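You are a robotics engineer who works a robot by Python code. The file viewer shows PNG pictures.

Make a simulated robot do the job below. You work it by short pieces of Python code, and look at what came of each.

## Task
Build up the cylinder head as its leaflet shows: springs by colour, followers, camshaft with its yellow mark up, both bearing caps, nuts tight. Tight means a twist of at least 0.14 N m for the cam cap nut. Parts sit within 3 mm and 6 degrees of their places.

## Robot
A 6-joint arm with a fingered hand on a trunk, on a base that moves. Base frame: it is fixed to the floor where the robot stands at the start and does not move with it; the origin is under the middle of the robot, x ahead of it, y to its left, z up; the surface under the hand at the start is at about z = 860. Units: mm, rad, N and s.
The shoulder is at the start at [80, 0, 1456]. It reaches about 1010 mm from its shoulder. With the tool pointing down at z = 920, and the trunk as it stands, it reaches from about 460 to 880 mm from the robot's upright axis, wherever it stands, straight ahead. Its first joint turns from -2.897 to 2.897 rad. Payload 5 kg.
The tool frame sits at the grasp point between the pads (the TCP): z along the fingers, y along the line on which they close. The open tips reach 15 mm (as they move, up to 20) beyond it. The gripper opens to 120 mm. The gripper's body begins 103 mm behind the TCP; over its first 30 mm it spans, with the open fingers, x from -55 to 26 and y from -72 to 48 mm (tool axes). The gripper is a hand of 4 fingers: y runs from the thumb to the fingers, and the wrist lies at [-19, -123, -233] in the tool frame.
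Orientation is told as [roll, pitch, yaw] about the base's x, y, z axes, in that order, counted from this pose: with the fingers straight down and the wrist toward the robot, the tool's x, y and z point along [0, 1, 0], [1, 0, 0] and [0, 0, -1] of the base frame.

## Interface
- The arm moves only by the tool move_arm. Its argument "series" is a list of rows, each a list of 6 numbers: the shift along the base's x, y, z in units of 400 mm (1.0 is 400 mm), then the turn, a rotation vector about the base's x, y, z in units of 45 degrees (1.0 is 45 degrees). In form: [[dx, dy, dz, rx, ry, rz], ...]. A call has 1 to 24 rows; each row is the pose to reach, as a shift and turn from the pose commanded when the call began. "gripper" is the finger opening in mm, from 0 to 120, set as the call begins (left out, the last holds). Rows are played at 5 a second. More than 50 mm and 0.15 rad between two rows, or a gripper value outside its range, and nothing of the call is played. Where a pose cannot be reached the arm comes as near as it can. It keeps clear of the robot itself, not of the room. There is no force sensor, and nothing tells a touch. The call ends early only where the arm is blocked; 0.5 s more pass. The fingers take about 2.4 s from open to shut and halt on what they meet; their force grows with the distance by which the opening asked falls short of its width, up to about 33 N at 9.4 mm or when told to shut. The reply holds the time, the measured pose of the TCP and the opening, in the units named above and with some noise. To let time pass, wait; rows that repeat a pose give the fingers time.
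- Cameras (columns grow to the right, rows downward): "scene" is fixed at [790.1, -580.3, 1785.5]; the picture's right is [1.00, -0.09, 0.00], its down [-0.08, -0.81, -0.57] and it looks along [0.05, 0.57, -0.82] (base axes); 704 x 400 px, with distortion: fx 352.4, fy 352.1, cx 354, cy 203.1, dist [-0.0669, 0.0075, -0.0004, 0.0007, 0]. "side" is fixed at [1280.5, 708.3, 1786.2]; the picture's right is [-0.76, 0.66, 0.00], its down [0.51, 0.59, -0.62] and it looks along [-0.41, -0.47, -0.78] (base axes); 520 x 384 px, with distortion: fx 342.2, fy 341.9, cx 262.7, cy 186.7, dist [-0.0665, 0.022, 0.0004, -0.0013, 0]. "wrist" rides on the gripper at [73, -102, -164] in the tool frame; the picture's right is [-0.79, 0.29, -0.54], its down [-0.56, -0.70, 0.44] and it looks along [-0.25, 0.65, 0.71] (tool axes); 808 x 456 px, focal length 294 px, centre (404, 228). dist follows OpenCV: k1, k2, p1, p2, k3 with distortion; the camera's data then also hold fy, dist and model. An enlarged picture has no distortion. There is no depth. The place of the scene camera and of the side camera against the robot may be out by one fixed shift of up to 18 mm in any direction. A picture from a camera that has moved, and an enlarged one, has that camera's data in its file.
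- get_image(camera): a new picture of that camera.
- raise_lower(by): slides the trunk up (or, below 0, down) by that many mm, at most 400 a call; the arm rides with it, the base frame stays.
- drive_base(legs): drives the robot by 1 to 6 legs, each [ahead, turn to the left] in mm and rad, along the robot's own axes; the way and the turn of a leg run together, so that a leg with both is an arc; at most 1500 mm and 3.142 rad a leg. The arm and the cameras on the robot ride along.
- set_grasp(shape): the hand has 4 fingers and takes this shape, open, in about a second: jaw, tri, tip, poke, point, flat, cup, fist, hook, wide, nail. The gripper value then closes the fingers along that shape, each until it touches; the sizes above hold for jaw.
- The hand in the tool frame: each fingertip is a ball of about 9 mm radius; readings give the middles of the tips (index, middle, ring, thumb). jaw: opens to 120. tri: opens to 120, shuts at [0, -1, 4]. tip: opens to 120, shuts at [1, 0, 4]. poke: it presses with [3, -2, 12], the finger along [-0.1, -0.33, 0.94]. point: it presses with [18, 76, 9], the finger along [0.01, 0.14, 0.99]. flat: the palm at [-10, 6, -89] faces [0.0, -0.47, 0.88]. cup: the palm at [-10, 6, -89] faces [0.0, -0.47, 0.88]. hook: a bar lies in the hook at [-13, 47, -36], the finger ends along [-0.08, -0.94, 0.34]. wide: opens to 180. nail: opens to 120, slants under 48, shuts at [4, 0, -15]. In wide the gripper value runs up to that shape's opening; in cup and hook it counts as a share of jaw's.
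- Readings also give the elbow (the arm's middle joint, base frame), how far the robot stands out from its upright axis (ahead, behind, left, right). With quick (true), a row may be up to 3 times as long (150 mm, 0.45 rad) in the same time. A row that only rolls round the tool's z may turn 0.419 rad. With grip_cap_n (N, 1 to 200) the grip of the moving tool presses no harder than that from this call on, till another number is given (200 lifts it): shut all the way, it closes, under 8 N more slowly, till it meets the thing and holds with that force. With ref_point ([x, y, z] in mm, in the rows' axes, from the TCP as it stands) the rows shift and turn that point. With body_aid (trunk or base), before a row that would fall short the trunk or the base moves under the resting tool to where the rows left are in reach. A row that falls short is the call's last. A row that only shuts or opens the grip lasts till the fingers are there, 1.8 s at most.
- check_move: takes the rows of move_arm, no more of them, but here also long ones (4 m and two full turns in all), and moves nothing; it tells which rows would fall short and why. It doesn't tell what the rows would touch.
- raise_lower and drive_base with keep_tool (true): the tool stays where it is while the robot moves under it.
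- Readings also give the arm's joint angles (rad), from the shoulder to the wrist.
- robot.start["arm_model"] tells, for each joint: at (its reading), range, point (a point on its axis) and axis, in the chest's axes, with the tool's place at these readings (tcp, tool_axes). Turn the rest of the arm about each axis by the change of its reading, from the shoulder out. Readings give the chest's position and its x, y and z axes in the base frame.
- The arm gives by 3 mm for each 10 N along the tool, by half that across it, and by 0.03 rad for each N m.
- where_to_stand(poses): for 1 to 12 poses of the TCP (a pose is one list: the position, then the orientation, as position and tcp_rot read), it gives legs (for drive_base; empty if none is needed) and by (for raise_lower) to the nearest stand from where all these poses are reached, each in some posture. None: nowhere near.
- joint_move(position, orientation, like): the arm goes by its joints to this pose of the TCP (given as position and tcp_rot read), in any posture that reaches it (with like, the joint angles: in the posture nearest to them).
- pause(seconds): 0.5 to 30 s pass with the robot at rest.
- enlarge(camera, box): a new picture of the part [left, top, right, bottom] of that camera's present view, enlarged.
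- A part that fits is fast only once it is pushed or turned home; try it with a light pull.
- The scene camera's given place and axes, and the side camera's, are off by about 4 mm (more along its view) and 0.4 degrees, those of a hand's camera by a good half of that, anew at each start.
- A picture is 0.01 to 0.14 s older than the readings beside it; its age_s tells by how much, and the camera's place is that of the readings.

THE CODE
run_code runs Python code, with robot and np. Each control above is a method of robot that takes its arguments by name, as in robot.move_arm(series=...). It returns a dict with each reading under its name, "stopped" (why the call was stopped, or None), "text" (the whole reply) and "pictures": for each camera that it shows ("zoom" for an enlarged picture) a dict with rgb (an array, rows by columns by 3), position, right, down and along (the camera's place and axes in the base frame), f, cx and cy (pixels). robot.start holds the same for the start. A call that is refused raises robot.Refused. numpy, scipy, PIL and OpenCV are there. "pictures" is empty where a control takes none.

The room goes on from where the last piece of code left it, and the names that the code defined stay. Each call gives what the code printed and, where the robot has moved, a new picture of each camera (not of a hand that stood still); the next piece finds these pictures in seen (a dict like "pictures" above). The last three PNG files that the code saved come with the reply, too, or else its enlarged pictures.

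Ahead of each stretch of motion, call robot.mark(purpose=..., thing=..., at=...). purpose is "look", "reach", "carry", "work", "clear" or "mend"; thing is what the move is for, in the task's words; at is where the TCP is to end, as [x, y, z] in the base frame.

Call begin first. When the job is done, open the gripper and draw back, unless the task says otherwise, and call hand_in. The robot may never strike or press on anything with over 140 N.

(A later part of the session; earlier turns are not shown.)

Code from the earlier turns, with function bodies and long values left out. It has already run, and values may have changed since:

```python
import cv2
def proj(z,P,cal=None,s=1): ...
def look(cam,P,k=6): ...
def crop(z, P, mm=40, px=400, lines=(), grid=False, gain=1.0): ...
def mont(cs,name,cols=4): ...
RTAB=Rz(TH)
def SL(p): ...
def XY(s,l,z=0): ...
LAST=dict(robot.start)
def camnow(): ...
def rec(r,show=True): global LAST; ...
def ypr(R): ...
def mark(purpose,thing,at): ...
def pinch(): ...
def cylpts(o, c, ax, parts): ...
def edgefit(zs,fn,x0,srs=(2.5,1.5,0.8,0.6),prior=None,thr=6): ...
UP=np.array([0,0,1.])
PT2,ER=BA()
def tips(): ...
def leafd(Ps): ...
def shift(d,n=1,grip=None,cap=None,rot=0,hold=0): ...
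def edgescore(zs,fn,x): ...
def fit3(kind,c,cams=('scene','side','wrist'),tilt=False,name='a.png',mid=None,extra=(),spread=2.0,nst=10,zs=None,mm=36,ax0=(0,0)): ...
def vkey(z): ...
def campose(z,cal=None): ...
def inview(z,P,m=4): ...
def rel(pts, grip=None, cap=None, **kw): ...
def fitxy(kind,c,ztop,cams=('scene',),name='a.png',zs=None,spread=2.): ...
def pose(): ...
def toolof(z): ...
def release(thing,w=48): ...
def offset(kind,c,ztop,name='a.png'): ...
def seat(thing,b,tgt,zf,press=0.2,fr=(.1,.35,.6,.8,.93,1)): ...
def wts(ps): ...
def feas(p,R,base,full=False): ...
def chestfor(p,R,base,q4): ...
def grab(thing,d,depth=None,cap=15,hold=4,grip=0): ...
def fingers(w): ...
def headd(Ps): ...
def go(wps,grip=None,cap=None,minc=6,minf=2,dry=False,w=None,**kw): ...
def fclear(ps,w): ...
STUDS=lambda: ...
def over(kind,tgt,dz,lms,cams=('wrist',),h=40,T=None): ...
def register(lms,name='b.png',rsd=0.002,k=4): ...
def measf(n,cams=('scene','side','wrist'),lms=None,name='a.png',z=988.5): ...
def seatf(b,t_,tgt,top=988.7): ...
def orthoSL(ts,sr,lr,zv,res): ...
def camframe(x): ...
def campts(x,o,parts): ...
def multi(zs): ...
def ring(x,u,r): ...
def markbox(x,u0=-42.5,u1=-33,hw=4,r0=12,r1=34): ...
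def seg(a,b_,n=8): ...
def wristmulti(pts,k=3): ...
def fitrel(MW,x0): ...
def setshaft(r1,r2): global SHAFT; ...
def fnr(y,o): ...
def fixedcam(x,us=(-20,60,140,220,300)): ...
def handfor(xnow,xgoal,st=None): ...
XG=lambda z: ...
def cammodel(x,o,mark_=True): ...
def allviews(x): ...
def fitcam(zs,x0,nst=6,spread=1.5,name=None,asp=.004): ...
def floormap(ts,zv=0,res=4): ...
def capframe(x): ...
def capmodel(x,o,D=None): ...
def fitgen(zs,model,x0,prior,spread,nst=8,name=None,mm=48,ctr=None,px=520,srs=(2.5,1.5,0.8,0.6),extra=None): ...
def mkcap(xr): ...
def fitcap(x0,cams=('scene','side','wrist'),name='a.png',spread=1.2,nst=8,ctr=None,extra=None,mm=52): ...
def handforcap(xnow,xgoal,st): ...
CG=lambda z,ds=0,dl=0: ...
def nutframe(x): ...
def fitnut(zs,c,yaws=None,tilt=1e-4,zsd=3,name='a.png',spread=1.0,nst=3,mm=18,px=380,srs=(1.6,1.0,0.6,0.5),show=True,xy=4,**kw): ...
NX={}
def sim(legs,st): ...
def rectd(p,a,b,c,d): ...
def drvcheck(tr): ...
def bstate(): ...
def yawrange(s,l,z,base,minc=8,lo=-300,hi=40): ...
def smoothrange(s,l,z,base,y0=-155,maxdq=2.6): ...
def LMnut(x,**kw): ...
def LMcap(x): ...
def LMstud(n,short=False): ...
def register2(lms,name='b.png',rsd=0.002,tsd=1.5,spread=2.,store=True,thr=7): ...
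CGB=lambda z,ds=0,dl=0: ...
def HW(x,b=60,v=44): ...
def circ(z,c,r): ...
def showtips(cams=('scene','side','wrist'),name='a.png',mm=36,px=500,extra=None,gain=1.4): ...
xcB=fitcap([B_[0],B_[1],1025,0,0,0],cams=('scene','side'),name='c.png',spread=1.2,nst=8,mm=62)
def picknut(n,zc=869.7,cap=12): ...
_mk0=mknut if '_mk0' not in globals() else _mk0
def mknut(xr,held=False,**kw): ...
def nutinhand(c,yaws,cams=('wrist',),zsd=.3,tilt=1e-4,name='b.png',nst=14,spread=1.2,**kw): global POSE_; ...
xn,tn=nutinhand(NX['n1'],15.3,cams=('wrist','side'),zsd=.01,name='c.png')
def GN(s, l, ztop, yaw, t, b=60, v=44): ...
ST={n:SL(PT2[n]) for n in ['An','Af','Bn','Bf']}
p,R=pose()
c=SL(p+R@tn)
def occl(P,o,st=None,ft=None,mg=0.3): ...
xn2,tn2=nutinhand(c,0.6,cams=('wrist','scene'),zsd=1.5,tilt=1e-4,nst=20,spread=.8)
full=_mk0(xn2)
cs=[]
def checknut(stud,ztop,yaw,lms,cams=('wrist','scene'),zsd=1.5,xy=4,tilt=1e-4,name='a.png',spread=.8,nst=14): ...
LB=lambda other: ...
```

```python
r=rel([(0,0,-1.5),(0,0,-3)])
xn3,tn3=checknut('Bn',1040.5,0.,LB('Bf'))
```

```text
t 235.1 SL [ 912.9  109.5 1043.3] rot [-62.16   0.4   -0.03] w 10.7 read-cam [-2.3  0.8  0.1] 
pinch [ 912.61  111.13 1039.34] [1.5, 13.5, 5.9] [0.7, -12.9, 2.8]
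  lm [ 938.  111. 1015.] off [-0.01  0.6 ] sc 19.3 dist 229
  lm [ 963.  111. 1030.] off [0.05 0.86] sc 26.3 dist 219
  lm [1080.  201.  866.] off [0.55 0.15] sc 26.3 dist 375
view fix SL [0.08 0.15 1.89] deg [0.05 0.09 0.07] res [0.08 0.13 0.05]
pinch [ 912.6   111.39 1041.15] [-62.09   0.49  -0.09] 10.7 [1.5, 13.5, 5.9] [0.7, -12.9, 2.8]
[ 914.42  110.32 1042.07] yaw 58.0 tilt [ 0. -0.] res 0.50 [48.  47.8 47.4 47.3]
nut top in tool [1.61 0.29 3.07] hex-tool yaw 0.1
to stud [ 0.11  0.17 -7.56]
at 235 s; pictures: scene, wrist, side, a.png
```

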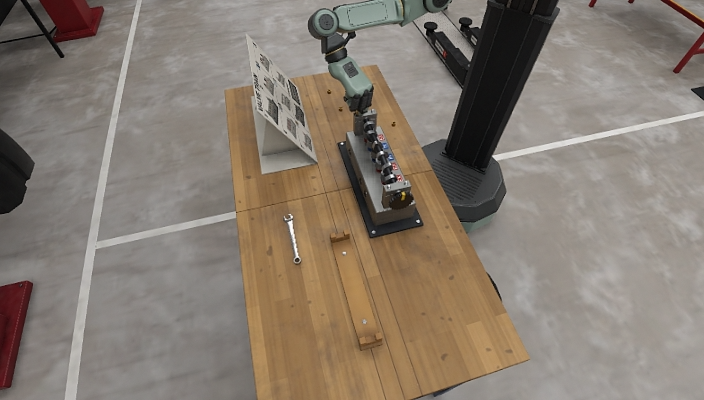

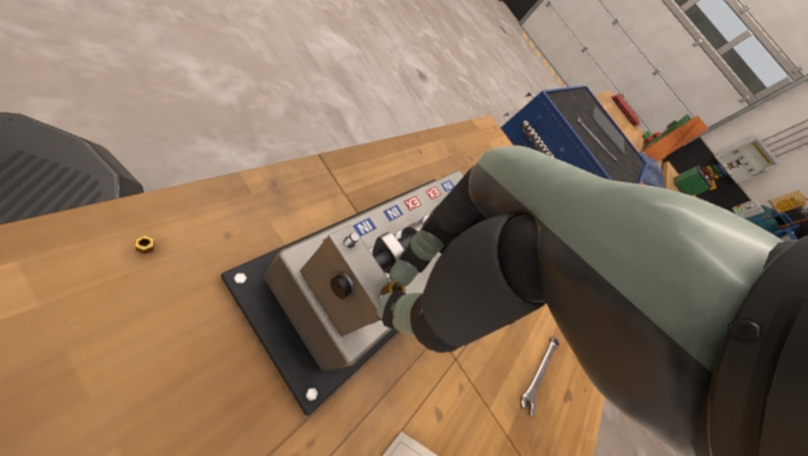

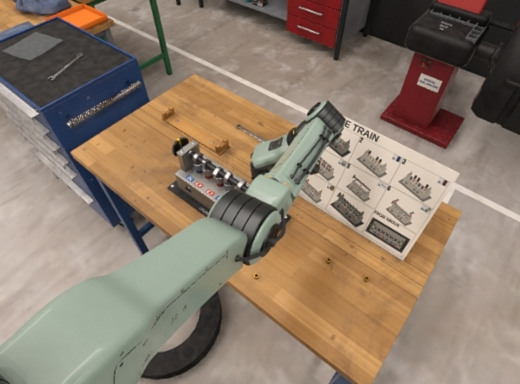

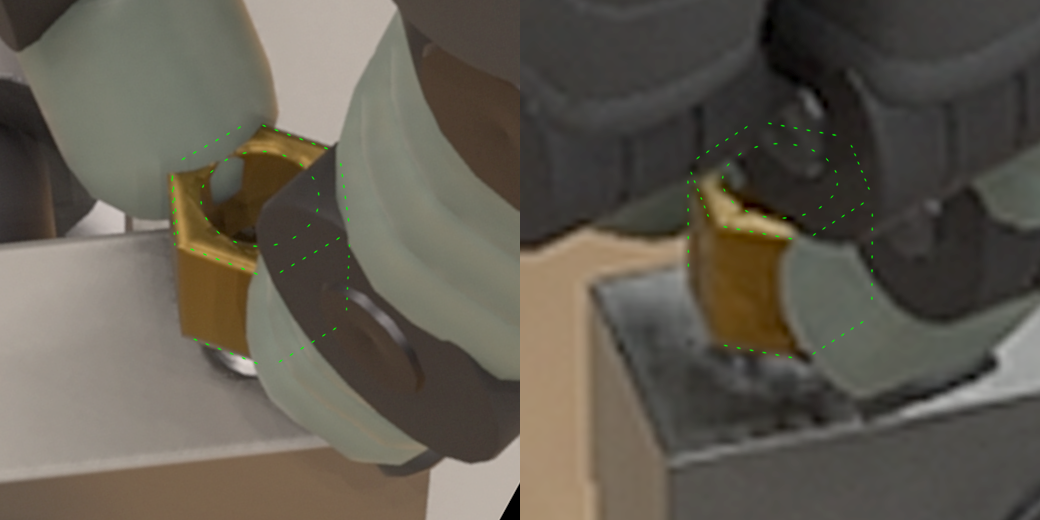

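```python
def angsteps(A,vmax=8.4):
    n=int(np.ceil(abs(A)/vmax+1.2)); w=np.ones(n); 
    if n>3: w[0]=w[-1]=.5; w[1]=w[-2]=.9
    a=np.cumsum(w)/w.sum()*A; assert np.abs(np.diff(np.r_[0,a])).max()<8.55,np.diff(a); return a
def stroke(A,t,dz=0,d=(0,0),grip=None,cap=None,pre=0,vmax=8.4,check=True,post=0):
    p,R=pose(); ref=R@np.array([t[0],t[1],0.]); a=angsteps(A,vmax); dd=RTAB@np.array([d[0],d[1],0.])
    rws=[[0,0,0,0,0,0]]*pre+[[float(x) for x in (*(dd[:2]*x_/A/400),dz*x_/A/400,0,0,x_/45)] for x_ in a]; rws+=[rws[-1]]*post
    kw=dict(series=rws,ref_point=[float(x) for x in ref])
    if check:
        c=robot.check_move(**kw)
        if 'every row is in reach' not in c['text']: raise RuntimeError(c['text'])
    if grip is not None: kw['gripper']=float(grip)
    if cap is not None: kw['grip_cap_n']=float(cap)
    return rec(robot.move_arm(**kw))
print(angsteps(-180))
mark('work','cam cap nut',pose()[0])
r=stroke(-180,tn3,cap=18)
xn3,tn3=checknut('Bn',1040.5,np.arange(0,60,10),LB('Bf'),cams=('wrist','scene','side'),zsd=3,nst=5,spread=1.2,xy=.5)
```

```text
[  -4.12844037  -11.55963303  -19.81651376  -28.0733945   -36.33027523  -44.58715596  -52.8440367   -61.10091743  -69.35779817  -77.6146789
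  -85.87155963  -94.12844037 -102.3853211  -110.64220183 -118.89908257 -127.1559633  -135.41284404 -143.66972477 -151.9266055  -160.18348624
 -168.44036697 -175.87155963 -180.        ]
t 240.0 SL [ 914.2  111.9 1042. ] rot [117.88   0.2   -0.17] w 10.6 read-cam [2.9 0.3 1.1] 
  lm [ 938.  111. 1015.] off [-2.3   0.81] sc 17.6 dist 232
  lm [ 963.  111. 1030.] off [2.65 0.45] sc 14.1 dist 225
  lm [1080.  201.  866.] off [-1.17  1.29] sc 29.6 dist 442
view fix SL [ 1.04  5.73 -6.12] deg [-0.27 -0.58 -0.08] res [0.86 2.87 0.1 ]
pinch [ 917.43  115.2  1031.45] [117.8    0.71  -0.56] 10.6 [1.5, 13.5, 5.9] [0.6, -12.8, 2.9]
[ 916.9   110.96 1039.96] yaw 14.7 tilt [0. 0.] res 0.92 [56.4 47.1 46.8 46.8]
nut top in tool [ 2.86 -5.11 -4.49] hex-tool yaw 16.9
to stud [-2.37 -0.46 -5.45]
at 240 s; pictures: scene, wrist, side, a.png
```

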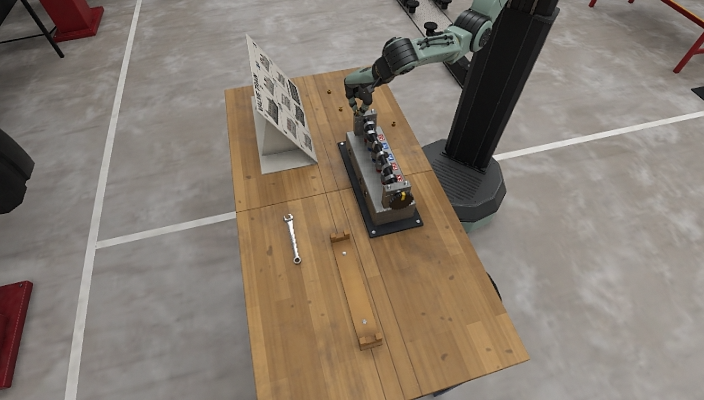

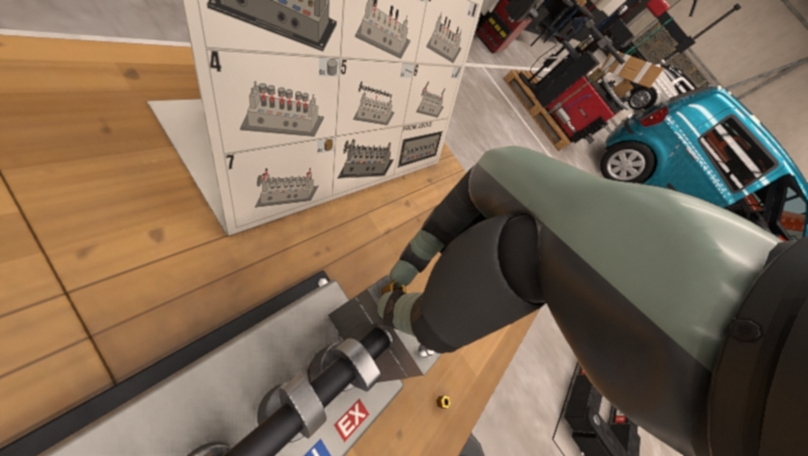

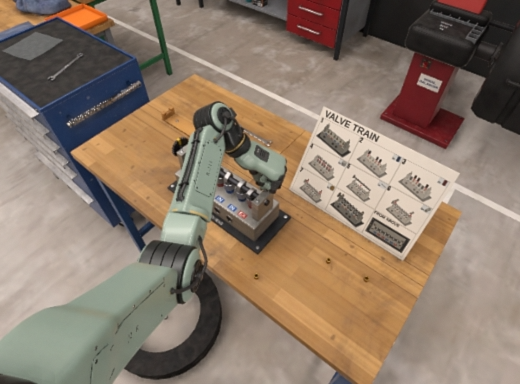

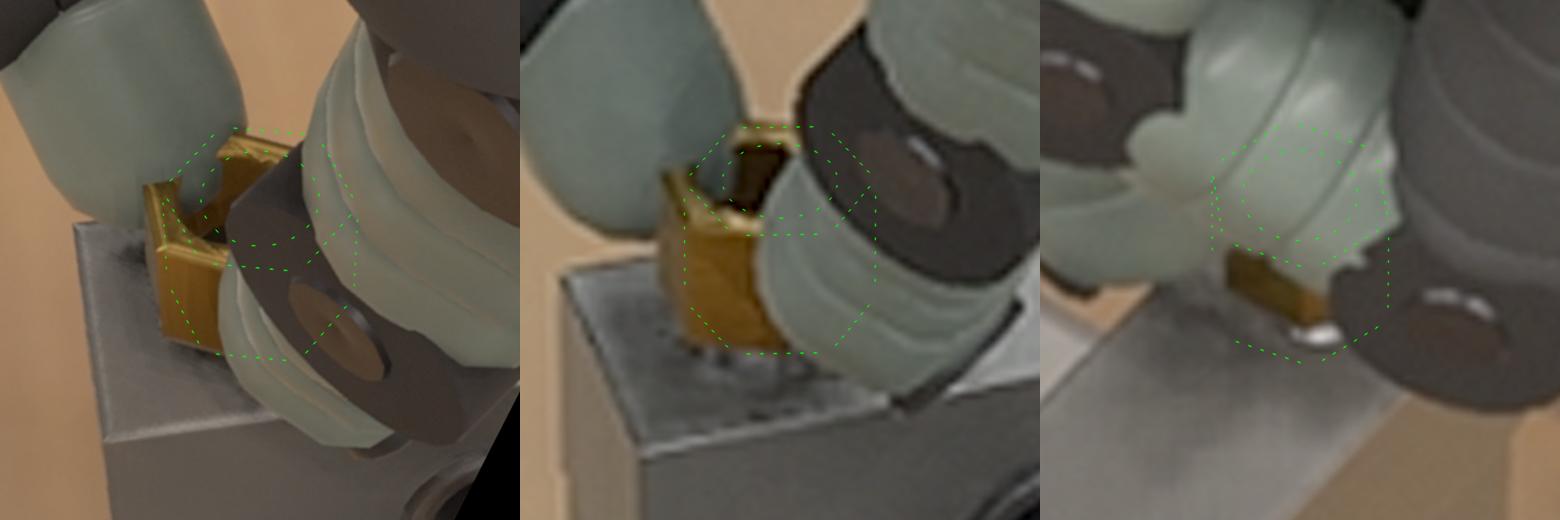

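```python
HANDPOLY=np.array([[372,300],[388,262],[425,205],[480,140],[540,145],[808,225],[808,456],[690,456],[540,325],[445,362],[385,340]],np.float32)
def hidden(c,m=6):
    z=camnow(); uv=proj(z,np.array([c]))[0]; return cv2.pointPolygonTest(HANDPOLY,(float(uv[0]),float(uv[1])),True)>-m
def reg(lms,name=None,**kw):
    return register2([l for l in lms if l[2]>40 or not hidden(l[0],8)],name=name,tsd=2.5,rsd=.003,**kw)
def nutonstud(stud,cams=('wrist','scene','side'),zr=(1036,1043),yaws=np.arange(0,60,6),name='a.png',held=True,show=True,dxy=.15):
    global POSE_; POSE_=pose(); c=ST[stud]
    zs=[look(cam,XY(c[0],c[1],1033),6) for cam in cams]; cand=[]
    for zt in np.arange(zr[0],zr[1]+.1,1.0):
        for y in yaws:
            x=np.array([c[0],c[1],zt,np.radians(y),0,0]); cand.append((edgescore(zs,mknut(x,held=held),x),tuple(x)))
    out=[]
    for sc,x in sorted(cand)[::-1][:8]:
        x=np.array(x); m=mknut(x,held=held); x,e,n=edgefit(zs,m,x,prior=[dxy,dxy,2,.2,1e-4,1e-4],srs=(.9,.6,.5)); out.append((edgescore(zs,m,x),e,tuple(x)))
    sc,e,x=max(out); x=np.array(x); p,R=POSE_; t=R.T@(XY(*x[:3])-p)
    print('nut',stud,np.round(x[:3],2),'hex %.1f'%(np.degrees(x[3])%60),'res %.2f'%e,'| in tool',np.round(t,2),'hex-tool %.1f'%((np.degrees(x[3])-ypr(R)[0]+30)%60-30),[(round(o[0]),round(o[2][2],1),round(np.degrees(o[2][3])%60)) for o in sorted(out)[::-1][:5]])
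    full=_mk0(x); cs=[]
    for z in zs:
        P,T=full(x,campose(z)[0]); cs.append(crop(z,XY(c[0],c[1],1032),20,520,[np.array([p_-t_*.12,p_+t_*.12]) for p_,t_ in zip(P,T)],gain=1.4))
    if name: mont(cs,name)
    nutonstud.cs=cs; nutonstud.zs=zs
    return x,t
reg(LB('Bf'),name='b.png'); print('pinch',pinch(),ypr(pose()[1]))
xn3,tn3=nutonstud('Bn',cams=('wrist','scene'))
```

```text
lm [ 938.  111. 1015.] off [-2.33  0.82] sc 17.3 dist 232
  lm [1080.  201.  866.] off [-1.18  1.28] sc 29.5 dist 442
view fix SL [ 2.87  0.58 -0.89] deg [0.04 0.03 0.06] res [0.05 0.04]
pinch [ 917.16528359  111.01106628 1037.14855555] [117.93503406   0.14965082  -0.16116933]
nut Bn [ 914.95  110.35 1041.16] hex 2.9 res 0.59 | in tool [ 2.76 -1.05 -0.02] hex-tool 5.0 [(36, np.float64(1041.2), 3), (35, np.float64(1041.0), 5), (35, np.float64(1041.1), 4), (35, np.float64(1041.0), 5), (34, np.float64(1041.2), 1)]
at 240 s; pictures: b.png, a.png
```

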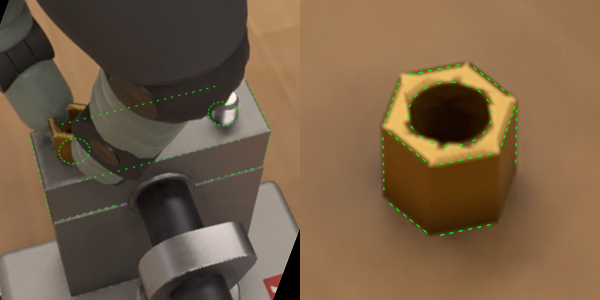

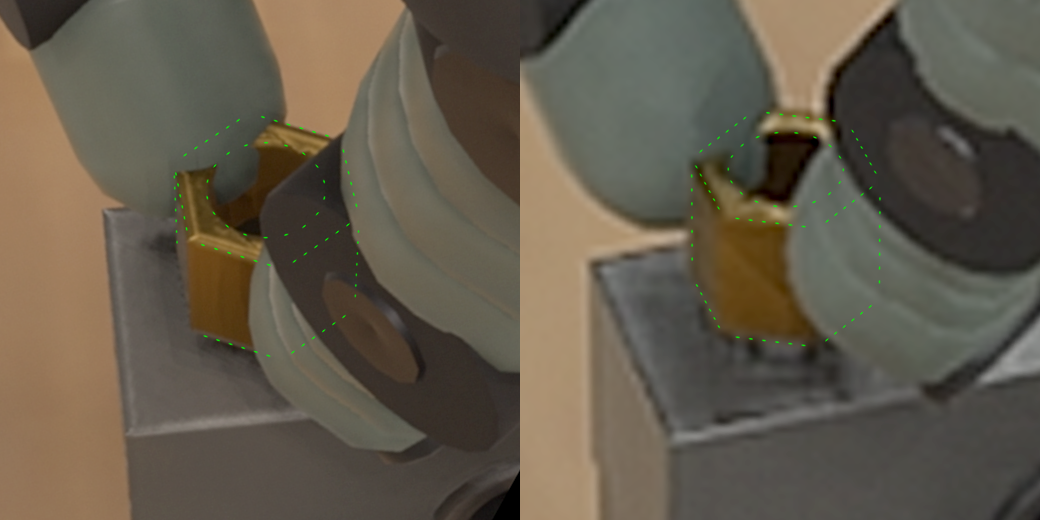

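```python
mark('work','cam cap nut',pose()[0])
r=rel([(0,0,0)],grip=26)
reg(LB('Bf'),name=None); print('pinch',pinch(),ypr(pose()[1]))
xn3,tn3=nutonstud('Bn',cams=('wrist','scene','side'))
```

```text
t 241.7 SL [ 914.4  111.5 1041.2] rot [117.79   0.39  -0.24] w 27.3 read-cam [-0.6 -1.   1.2] 
pinch [ 914.64  109.96 1037.22] [0.8, 21.8, 4.5] [-0.8, -23.3, 3.0]
  lm [ 938.  111. 1015.] off [-1.26 -0.18] sc 13.4 dist 232
  lm [1080.  201.  866.] off [-1.04  0.29] sc 29.5 dist 441
view fix SL [ 1.19 -0.45 -0.43] deg [ 0.03 -0.02  0.02] res [0.02 0.02]
pinch [ 915.82704914  109.59571629 1036.84501863] [117.80935658   0.37074149  -0.26106739]
nut Bn [ 914.81  110.31 1041.44] hex 5.1 res 0.58 | in tool [ 1.05 -0.42 -0.6 ] hex-tool 7.3 [(74, np.float64(1041.4), 5), (71, np.float64(1041.5), 4), (71, np.float64(1041.5), 3), (71, np.float64(1041.5), 3), (68, np.float64(1041.4), 59)]
at 242 s; pictures: scene, wrist, side, a.png
```

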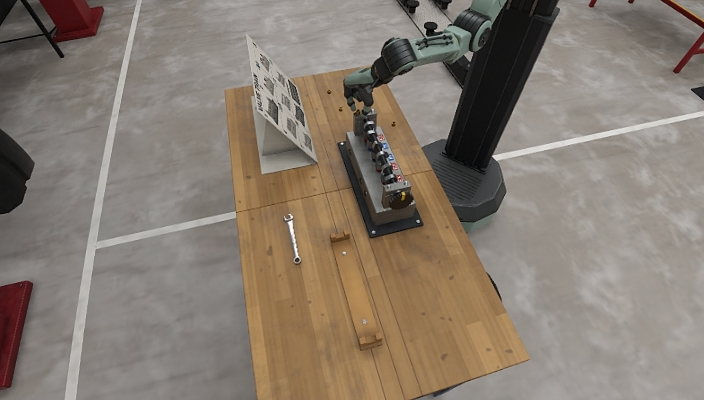

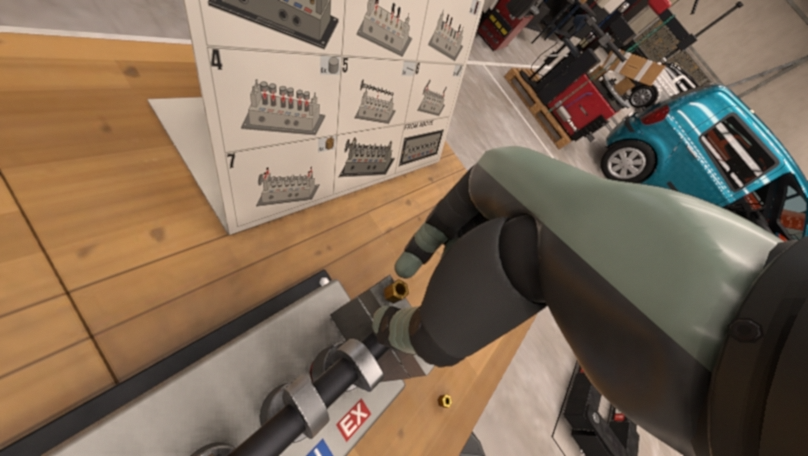

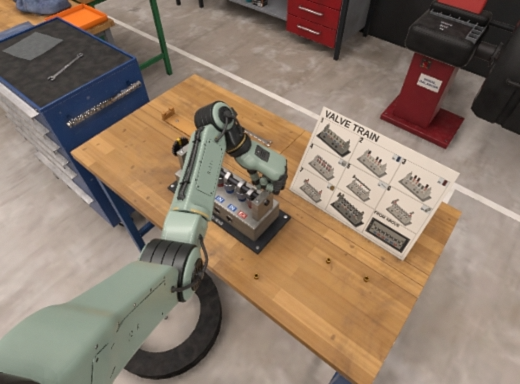

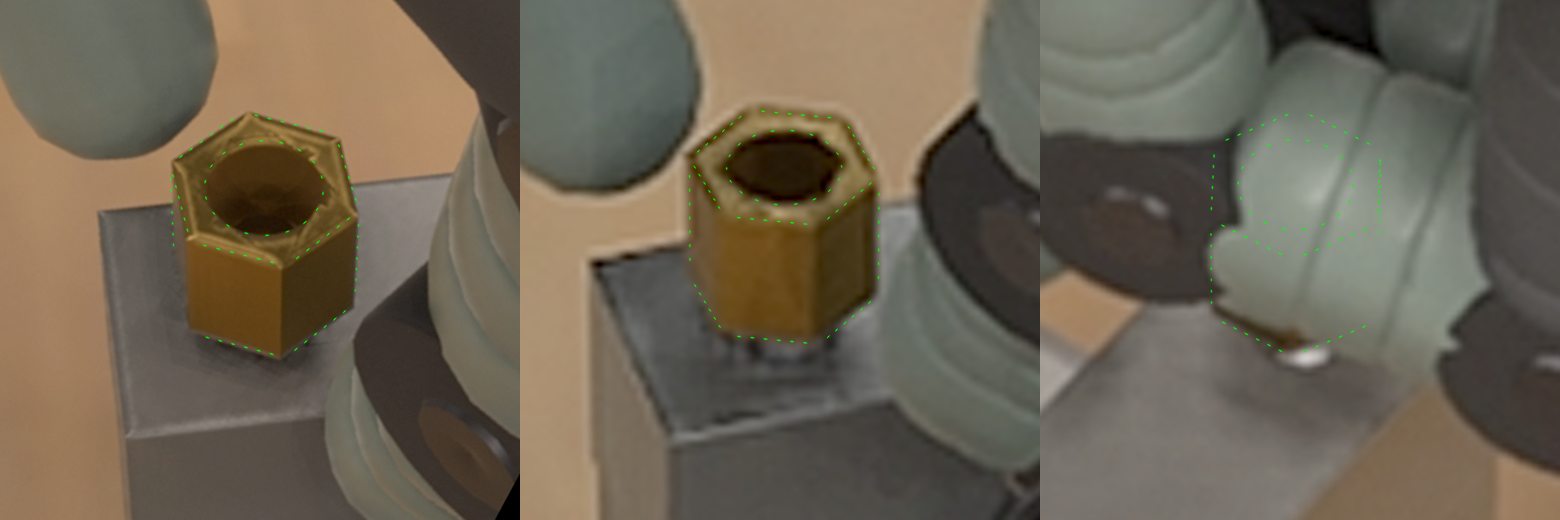

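```python
def backsteps(A,vmax=20.):
    n=int(np.ceil(abs(A)/vmax+1.6)); w=np.ones(n); w[0]=w[-1]=.4; w[1]=w[-2]=.8
    return np.cumsum(w)/w.sum()*A
def windback(A,t,dz=0,d=(0,0),grip=None,vmax=18.,hop=0):
    p,R=pose(); ref=R@np.array([t[0],t[1],0.]); a=backsteps(A,vmax); dd=RTAB@np.array([d[0],d[1],0.])
    rws=([[0,0,0,0,0,0]] if grip is not None else [])+[[float(x) for x in (*(dd[:2]*x_/A/400),(dz*x_/A+hop*np.sin(np.pi*x_/A))/400,0,0,x_/45)] for x_ in a]
    kw=dict(series=rws,ref_point=[float(x) for x in ref]); c=robot.check_move(**kw)
    if 'every row is in reach' not in c['text']: raise RuntimeError(c['text'])
    if grip is not None: kw['gripper']=float(grip)
    return rec(robot.move_arm(**kw))
try:
    r=windback(183,(1.2,-.3),dz=1.2)
    reg(LB('Bf'),name=None); print('pinch',pinch(),ypr(pose()[1]))
    xn3,tn3=nutonstud('Bn',cams=('wrist','scene'))
except robot.Refused as e: print('refused',e)
```

```text
t 244.8 SL [ 913.3  108.5 1043.6] rot [-59.01   0.36  -0.2 ] w 27.3 read-cam [-0.3  1.9 -1.6] 
  lm [ 938.  111. 1015.] off [ 0.91 -0.48] sc 18.3 dist 229
  lm [ 963.  111. 1030.] off [ 0.84 -0.25] sc 27.7 dist 220
  lm [1080.  201.  866.] off [ 1.74 -0.05] sc 26.4 dist 378
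view fix SL [0.65 0.59 0.85] deg [0.11 0.1  0.16] res [0.16 0.14 0.08]
pinch [ 913.59880969  110.97164766 1040.26207385] [-58.84702986   0.50533494  -0.23500081]
nut Bn [ 914.64  110.39 1041.74] hex 3.1 res 0.66 | in tool [ 1.08 -0.48  2.51] hex-tool 2.0 [(45, np.float64(1041.7), 3), (44, np.float64(1041.7), 3), (42, np.float64(1041.8), 58), (42, np.float64(1041.7), 58), (42, np.float64(1041.8), 58)]
at 245 s; pictures: scene, wrist, side, a.png
```

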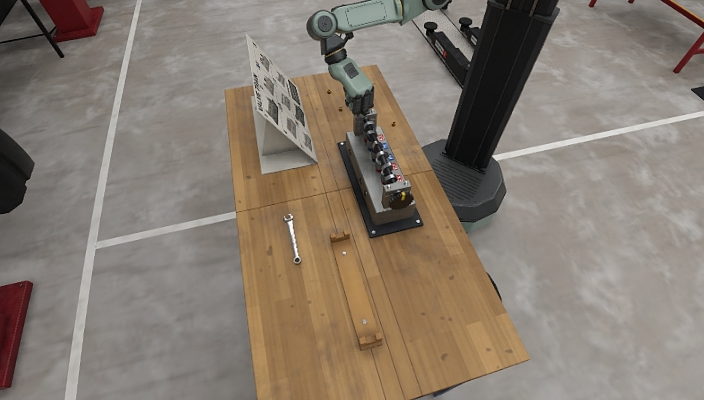

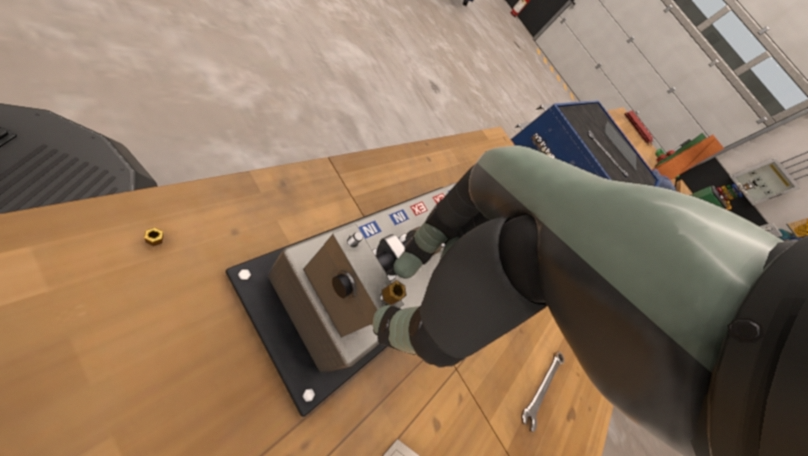

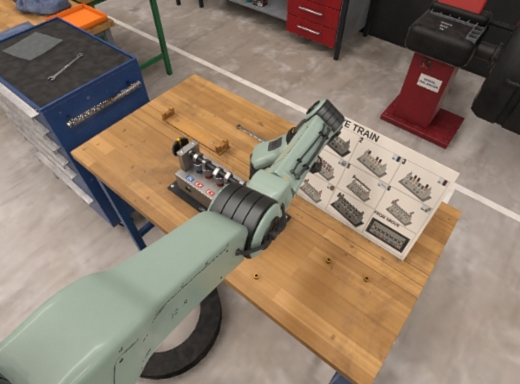

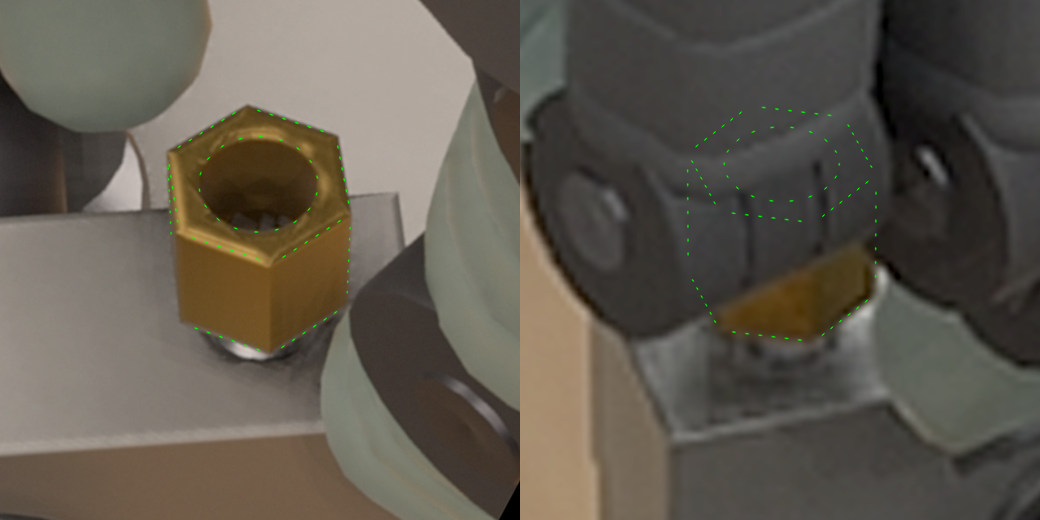

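```python
def turn(A,t,d0=(0,0,0),dz=0,d=(0,0),cap=18,vmax=12.,wait=1):
    # close on the flats (with a small centring shift d0), then turn by A about the nut's axis
    p,R=pose(); ref=R@np.array([t[0],t[1],0.]); a=backsteps(A,vmax); dd=RTAB@np.array([d[0],d[1],dz]); e=RTAB@np.array(d0,float)
    rws=[[float(x) for x in (*(e/400),0,0,0)]]*(1+wait)+[[float(x) for x in (*((e+dd*x_/A)/400),0,0,x_/45)] for x_ in a]
    kw=dict(series=rws,ref_point=[float(x) for x in ref]); c=robot.check_move(**kw)
    if 'every row is in reach' not in c['text']: raise RuntimeError(c['text'])
    return rec(robot.move_arm(gripper=0.,grip_cap_n=float(cap),**kw))
r=turn(-181,(1.1,-.4),d0=(0,0,-1.5),dz=1.5,wait=2)
print(LAST['gripper_width'],LAST['fingertips'][0],LAST['fingertips'][3])
z1=look('wrist',XY(*ST['Bn'][:2],1033),6); c1=crop(z1,XY(*ST['Bn'][:2],1033),20,520,gain=1.4)
r=rel([(0,0,0)],grip=26)
reg(LB('Bf'),name=None); print('pinch',pinch(),ypr(pose()[1]))
xn3,tn3=nutonstud('Bn',cams=('wrist','scene')); mont([c1]+nutonstud.cs,'a.png')
```

```text
t 249.2 SL [ 914.4  113.5 1041.3] rot [119.79   0.21   0.3 ] w 8.3 read-cam [ 1.2 -0.1  0.3] 
8.3 [4.0, 11.1, 4.8] [0.2, -14.1, 3.5]
t 250.9 SL [ 913.4  111.4 1042.8] rot [119.89   0.27  -0.25] w 27.1 read-cam [1.  1.8 0.6] 
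pinch [ 913.78  109.86 1038.84] [1.3, 23.3, 5.4] [0.0, -22.9, 2.5]
  lm [ 938.  111. 1015.] off [-1.87  0.7 ] sc 15.1 dist 233
  lm [1080.  201.  866.] off [-1.12  1.24] sc 29.7 dist 441
view fix SL [ 2.12  0.32 -0.35] deg [ 0.04 -0.    0.03] res [0.03 0.02]
pinch [ 915.84136928  110.28786425 1038.56844019] [119.9258599    0.23897887  -0.26835774]
nut Bn [ 914.7   109.8  1041.46] hex 5.6 res 0.48 | in tool [ 1.72 -1.36  1.1 ] hex-tool 5.7 [(52, np.float64(1041.5), 6), (52, np.float64(1041.4), 5), (51, np.float64(1041.4), 6), (51, np.float64(1041.3), 6), (51, np.float64(1041.5), 6)]
at 251 s; pictures: scene, wrist, side, a.png
```

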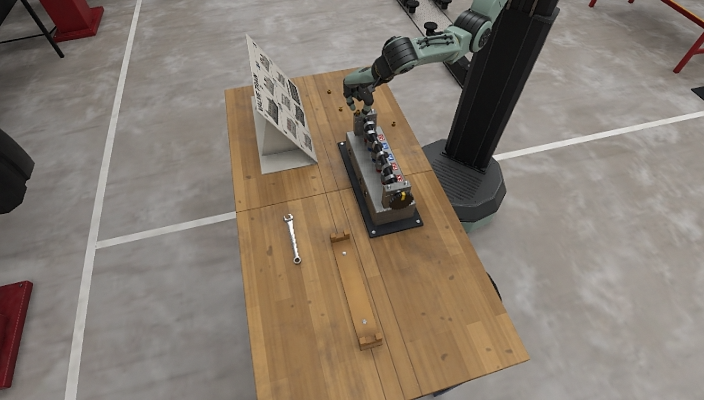

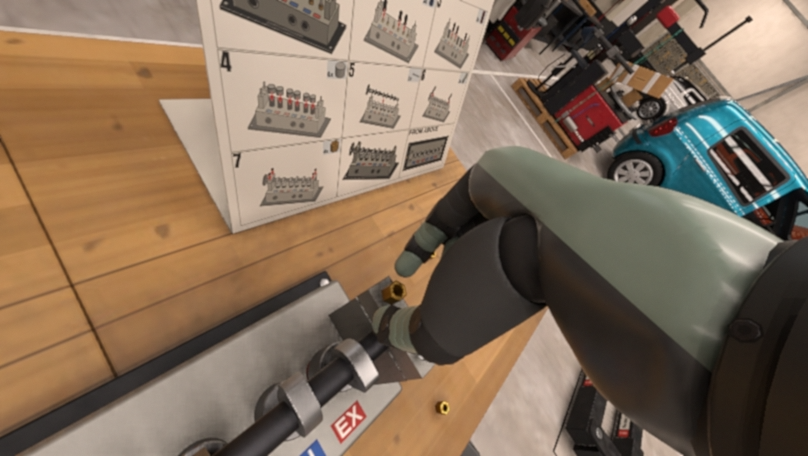

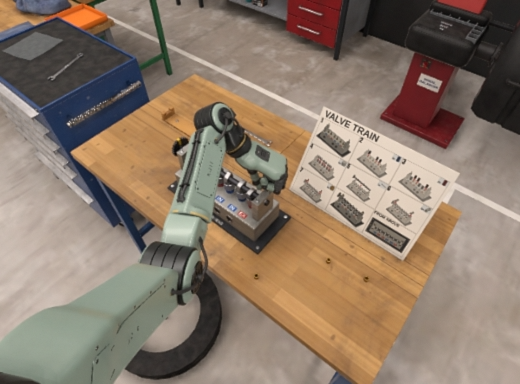

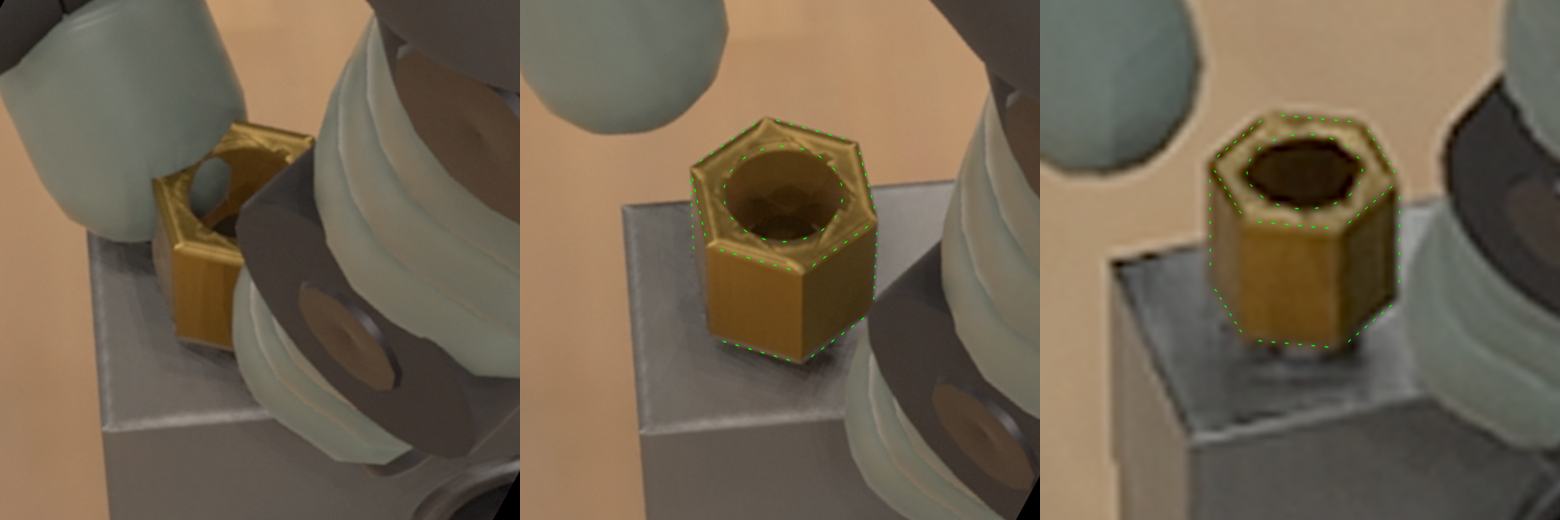

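```python
zsA=nutonstud.zs; 
r=windback(182,(1.3,-.6),dz=-1.5)
reg(LB('Bf'),name=None); print('pinch',pinch(),ypr(pose()[1]))
xn3,tn3=nutonstud('Bn',cams=('wrist',)); zsB=nutonstud.zs
x=fitnut(zsA+zsB,[*ST['Bn'][:2],1041],yaws=[5],zsd=2,nst=6,spread=.4,srs=(.9,.6,.5),mm=16,px=500)
```

```text
t 254.5 SL [ 912.   107.1 1042.5] rot [-58.26   0.24  -0.01] w 27.0 read-cam [-0.8 -0.1  0.4] 
  lm [ 938.  111. 1015.] off [ 1.35 -0.28] sc 19.1 dist 228
  lm [ 963.  111. 1030.] off [1.29 0.13] sc 27.5 dist 219
  lm [1080.  201.  866.] off [1.64 0.68] sc 25.6 dist 378
view fix SL [1.1  0.63 1.05] deg [0.09 0.07 0.12] res [0.13 0.15 0.07]
pinch [ 912.72115063  109.54619815 1039.36612869] [-58.14290677   0.35238059  -0.02804588]
nut Bn [ 914.76  111.58 1042.74] hex 5.3 res 0.46 | in tool [ 3.31 -2.17  0.63] hex-tool 3.5 [(24, np.float64(1042.7), 5), (24, np.float64(1042.7), 5), (24, np.float64(1042.7), 5), (24, np.float64(1042.7), 5), (24, np.float64(1042.6), 5)]
[ 914.74  110.25 1040.93] yaw 6.3 tilt [0. 0.] res 0.58 [73.1 72.9 72.4 72.3]
at 255 s; pictures: scene, wrist, side, a.png
```

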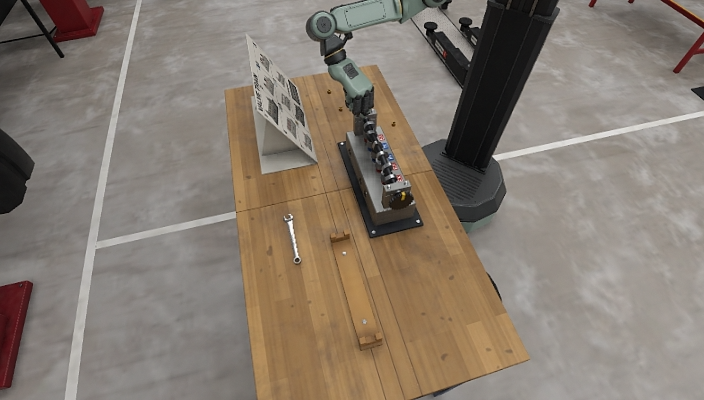

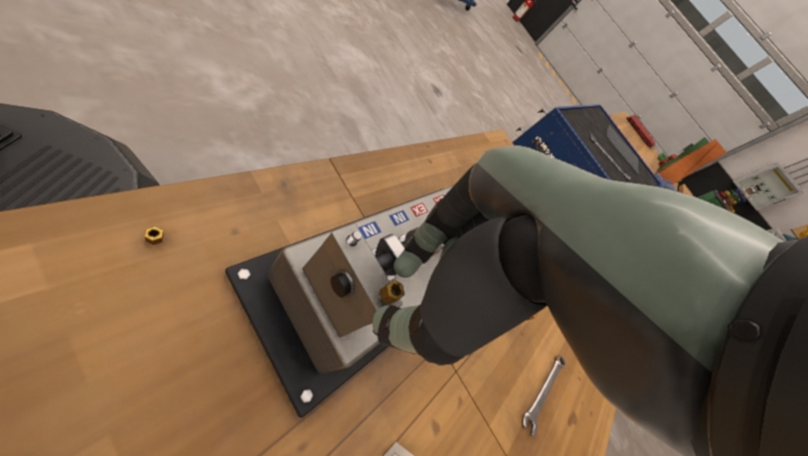

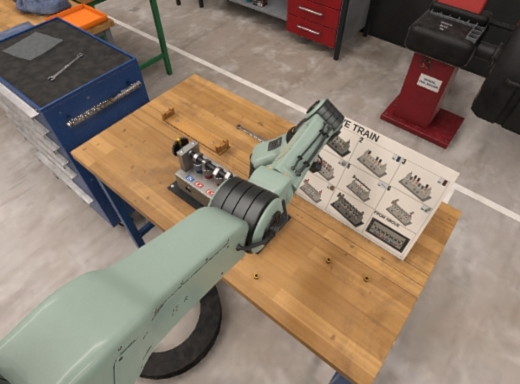

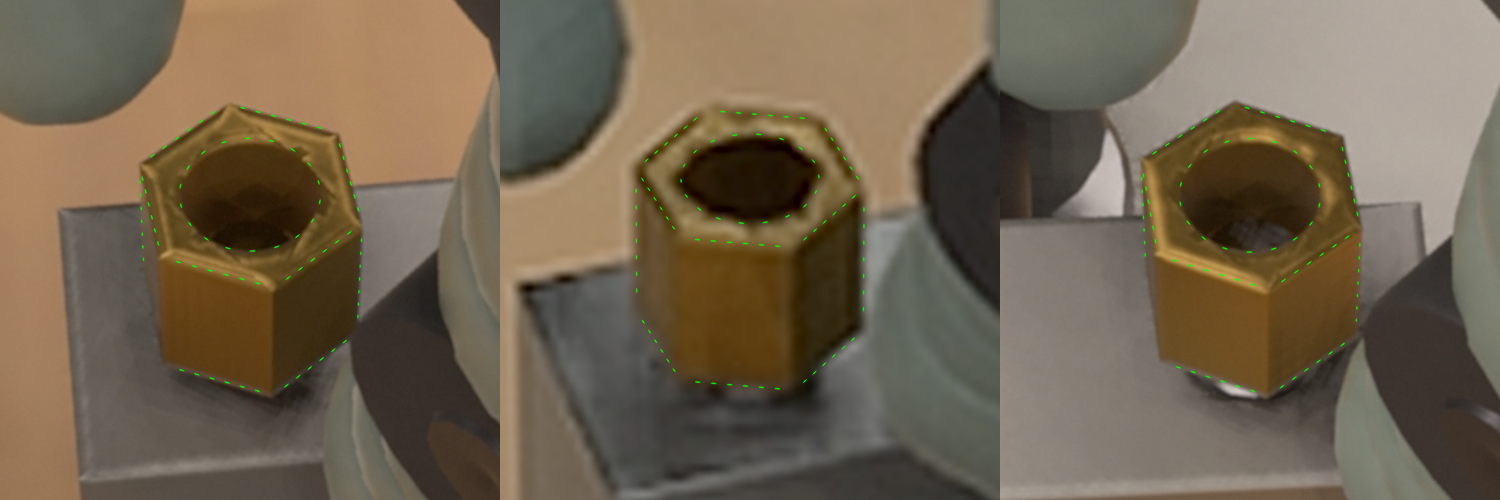

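```python
def nutzy(stud,z0,cams=('wrist',),held=True,name=None,zspan=1.5,yaws=np.arange(0,60,5)):
    # height and hex angle of a nut on its stud (axis fixed; a small sideways slack per view is allowed)
    global POSE_; POSE_=pose(); c=ST[stud]; zs=[look(cam,XY(c[0],c[1],1033),6) for cam in cams]
    a=SL(campose(zs[0])[0])[:2]-c[:2]; a/=np.linalg.norm(a); u=np.array([-a[1],a[0]])
    X=lambda v: np.array([c[0]+u[0]*v[2],c[1]+u[1]*v[2],v[0],v[1],0,0])
    cand=[]
    for zt in np.arange(z0-zspan,z0+zspan+.01,.75):
        for y in yaws:
            v=(zt,np.radians(y),0); cand.append((edgescore(zs,mknut(X(v),held=held),X(v)),v))
    out=[]
    for sc,v in sorted(cand)[::-1][:8]:
        m=mknut(X(v),held=held); fn=lambda v,o:m(X(v),o); v,e,n=edgefit(zs,fn,v,prior=[2,.2,.5],srs=(.9,.6,.5)); out.append((edgescore(zs,fn,v),e,tuple(v)))
    sc,e,v=max(out); x=X(v); p,R=POSE_; ht=(np.degrees(x[3])-ypr(R)[0]+30)%60-30
    full=_mk0(x); cs=[]
    for z in zs:
        P,T=full(x,campose(z)[0]); cs.append(crop(z,XY(c[0],c[1],1032),18,380,[np.array([p_-t_*.1,p_+t_*.1]) for p_,t_ in zip(P,T)],gain=1.4))
    if name: mont(cs,name)
    print('  nut %s top %.2f hex %.1f hex-tool %.1f side %.2f res %.2f sc %.0f'%(stud,x[2],np.degrees(x[3])%60,ht,v[2],e,sc))
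    return x[2],np.degrees(x[3])%60,ht,cs
import io,contextlib
def quiet(f,*a,**k):
    with contextlib.redirect_stdout(io.StringIO()): return f(*a,**k)
TDES=np.array([1.0,-0.9]); ZMIN=1037.0
def centre(stud,lms,ztop):
    f=quiet(reg,lms); p,R=pose(); c=SL(p+R@np.array([*TDES,4.]))
    d0=np.r_[ST[stud][:2],max(ztop-3,ZMIN)]-c
    print('  at',np.round(c,2),'yaw %.1f'%ypr(R)[0],'fix',np.round(SL(f[:3]),1),'-> d0',np.round(d0,2)); assert np.abs(d0).max()<4.5
    return d0
def cycle(stud,lms,ztop,A=-181,cap=18,kz=1.5,ystart=-58.5,back=True,endcams=('wrist','scene'),vmax=12.):
    d0=centre(stud,lms,ztop); zt,hx,ht,c0=nutzy(stud,ztop)
    mark('work','cam cap nut',XY(*ST[stud][:2],ztop+1))
    r=turn(A,TDES,d0=d0,dz=kz,cap=cap,wait=2,vmax=vmax); assert not r['stopped']
    print('  grip',r['gripper_width'],r['fingertips'][0],r['fingertips'][3])
    quiet(reg,lms); zt,hx,ht,c1=nutzy(stud,ztop+A/360*1.25,cams=endcams)
    ok=abs(ht)<16
    if back and ok:
        y=ypr(pose()[1])[0]; y=y-360 if y>0 else y
        r=windback(ystart-y,TDES,dz=-kz,grip=25); assert not r['stopped']
    return ok,zt,c0+c1
zt=1040.93; cs=[]
for k in range(3):
    print('stroke',k+3); ok,z_,c_=cycle('Bn',LB('Bf'),zt); cs+=c_; zt-=0.625
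    if not ok: break
mont(cs,'a.png',3)
```

```text
stroke 3
  at [ 913.45  109.31 1039.38] yaw -58.1 fix [1.1 0.6 1.1] -> d0 [ 1.08  1.18 -1.45]
  nut Bn top 1041.21 hex 5.5 hex-tool 3.7 side -0.14 res 0.69 sc 23
t 259.1 SL [ 913.5  113.2 1040.6] rot [120.91   0.3   -0.03] w 10.6 read-cam [ 1.3 -0.8 -0.1] 
  grip 10.6 [1.6, 12.1, 4.0] [0.5, -13.8, 2.3]
  nut Bn top 1040.04 hex 9.7 hex-tool 8.8 side 0.26 res 0.77 sc 37
t 263.1 SL [ 913.2  110.4 1040.8] rot [-58.39   0.4   -0.28] w 23.4 read-cam [ 0.4 -0.4 -0. ] 
stroke 4
  at [ 914.21  111.82 1038.04] yaw -58.3 fix [ 0.6 -0.   1.3] -> d0 [ 0.32 -1.33 -0.73]
  nut Bn top 1040.55 hex 10.9 hex-tool 9.2 side -0.08 res 0.71 sc 23
t 267.6 SL [ 911.5  112.1 1040.5] rot [120.17  -0.1    0.34] w 5.7 read-cam [1.7 2.2 0.6] 
  grip 5.7 [3.1, 10.7, 5.3] [-0.5, -14.7, 2.7]
  nut Bn top 1040.50 hex 3.3 hex-tool 3.2 side 0.34 res 1.07 sc 37
t 271.9 SL [ 914.   107.7 1039.1] rot [-57.82   0.18  -0.38] w 26.7 read-cam [0.1 1.  0.1] 
stroke 5
  at [ 915.37  109.64 1035.5 ] yaw -57.8 fix [1.1 0.4 0.6] -> d0 [-0.84  0.85  1.5 ]
  nut Bn top 1039.29 hex 10.2 hex-tool 8.0 side -0.10 res 0.79 sc 21
t 276.2 SL [ 914.7  113.4 1042.3] rot [120.95   0.37   0.19] w 9.4 read-cam [ 1.5 -1.4 -0.3] 
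  grip 9.4 [1.7, 12.6, 3.8] [-0.8, -13.4, 2.2]
  nut Bn top 1040.35 hex 10.0 hex-tool 9.1 side -0.08 res 0.82 sc 32
t 280.3 SL [ 913.6  109.3 1040.8] rot [-58.41   0.53  -0.21] w 26.9 read-cam [-1.2  1.3 -0.4]
at 280 s; pictures: scene, wrist, side, a.png
```

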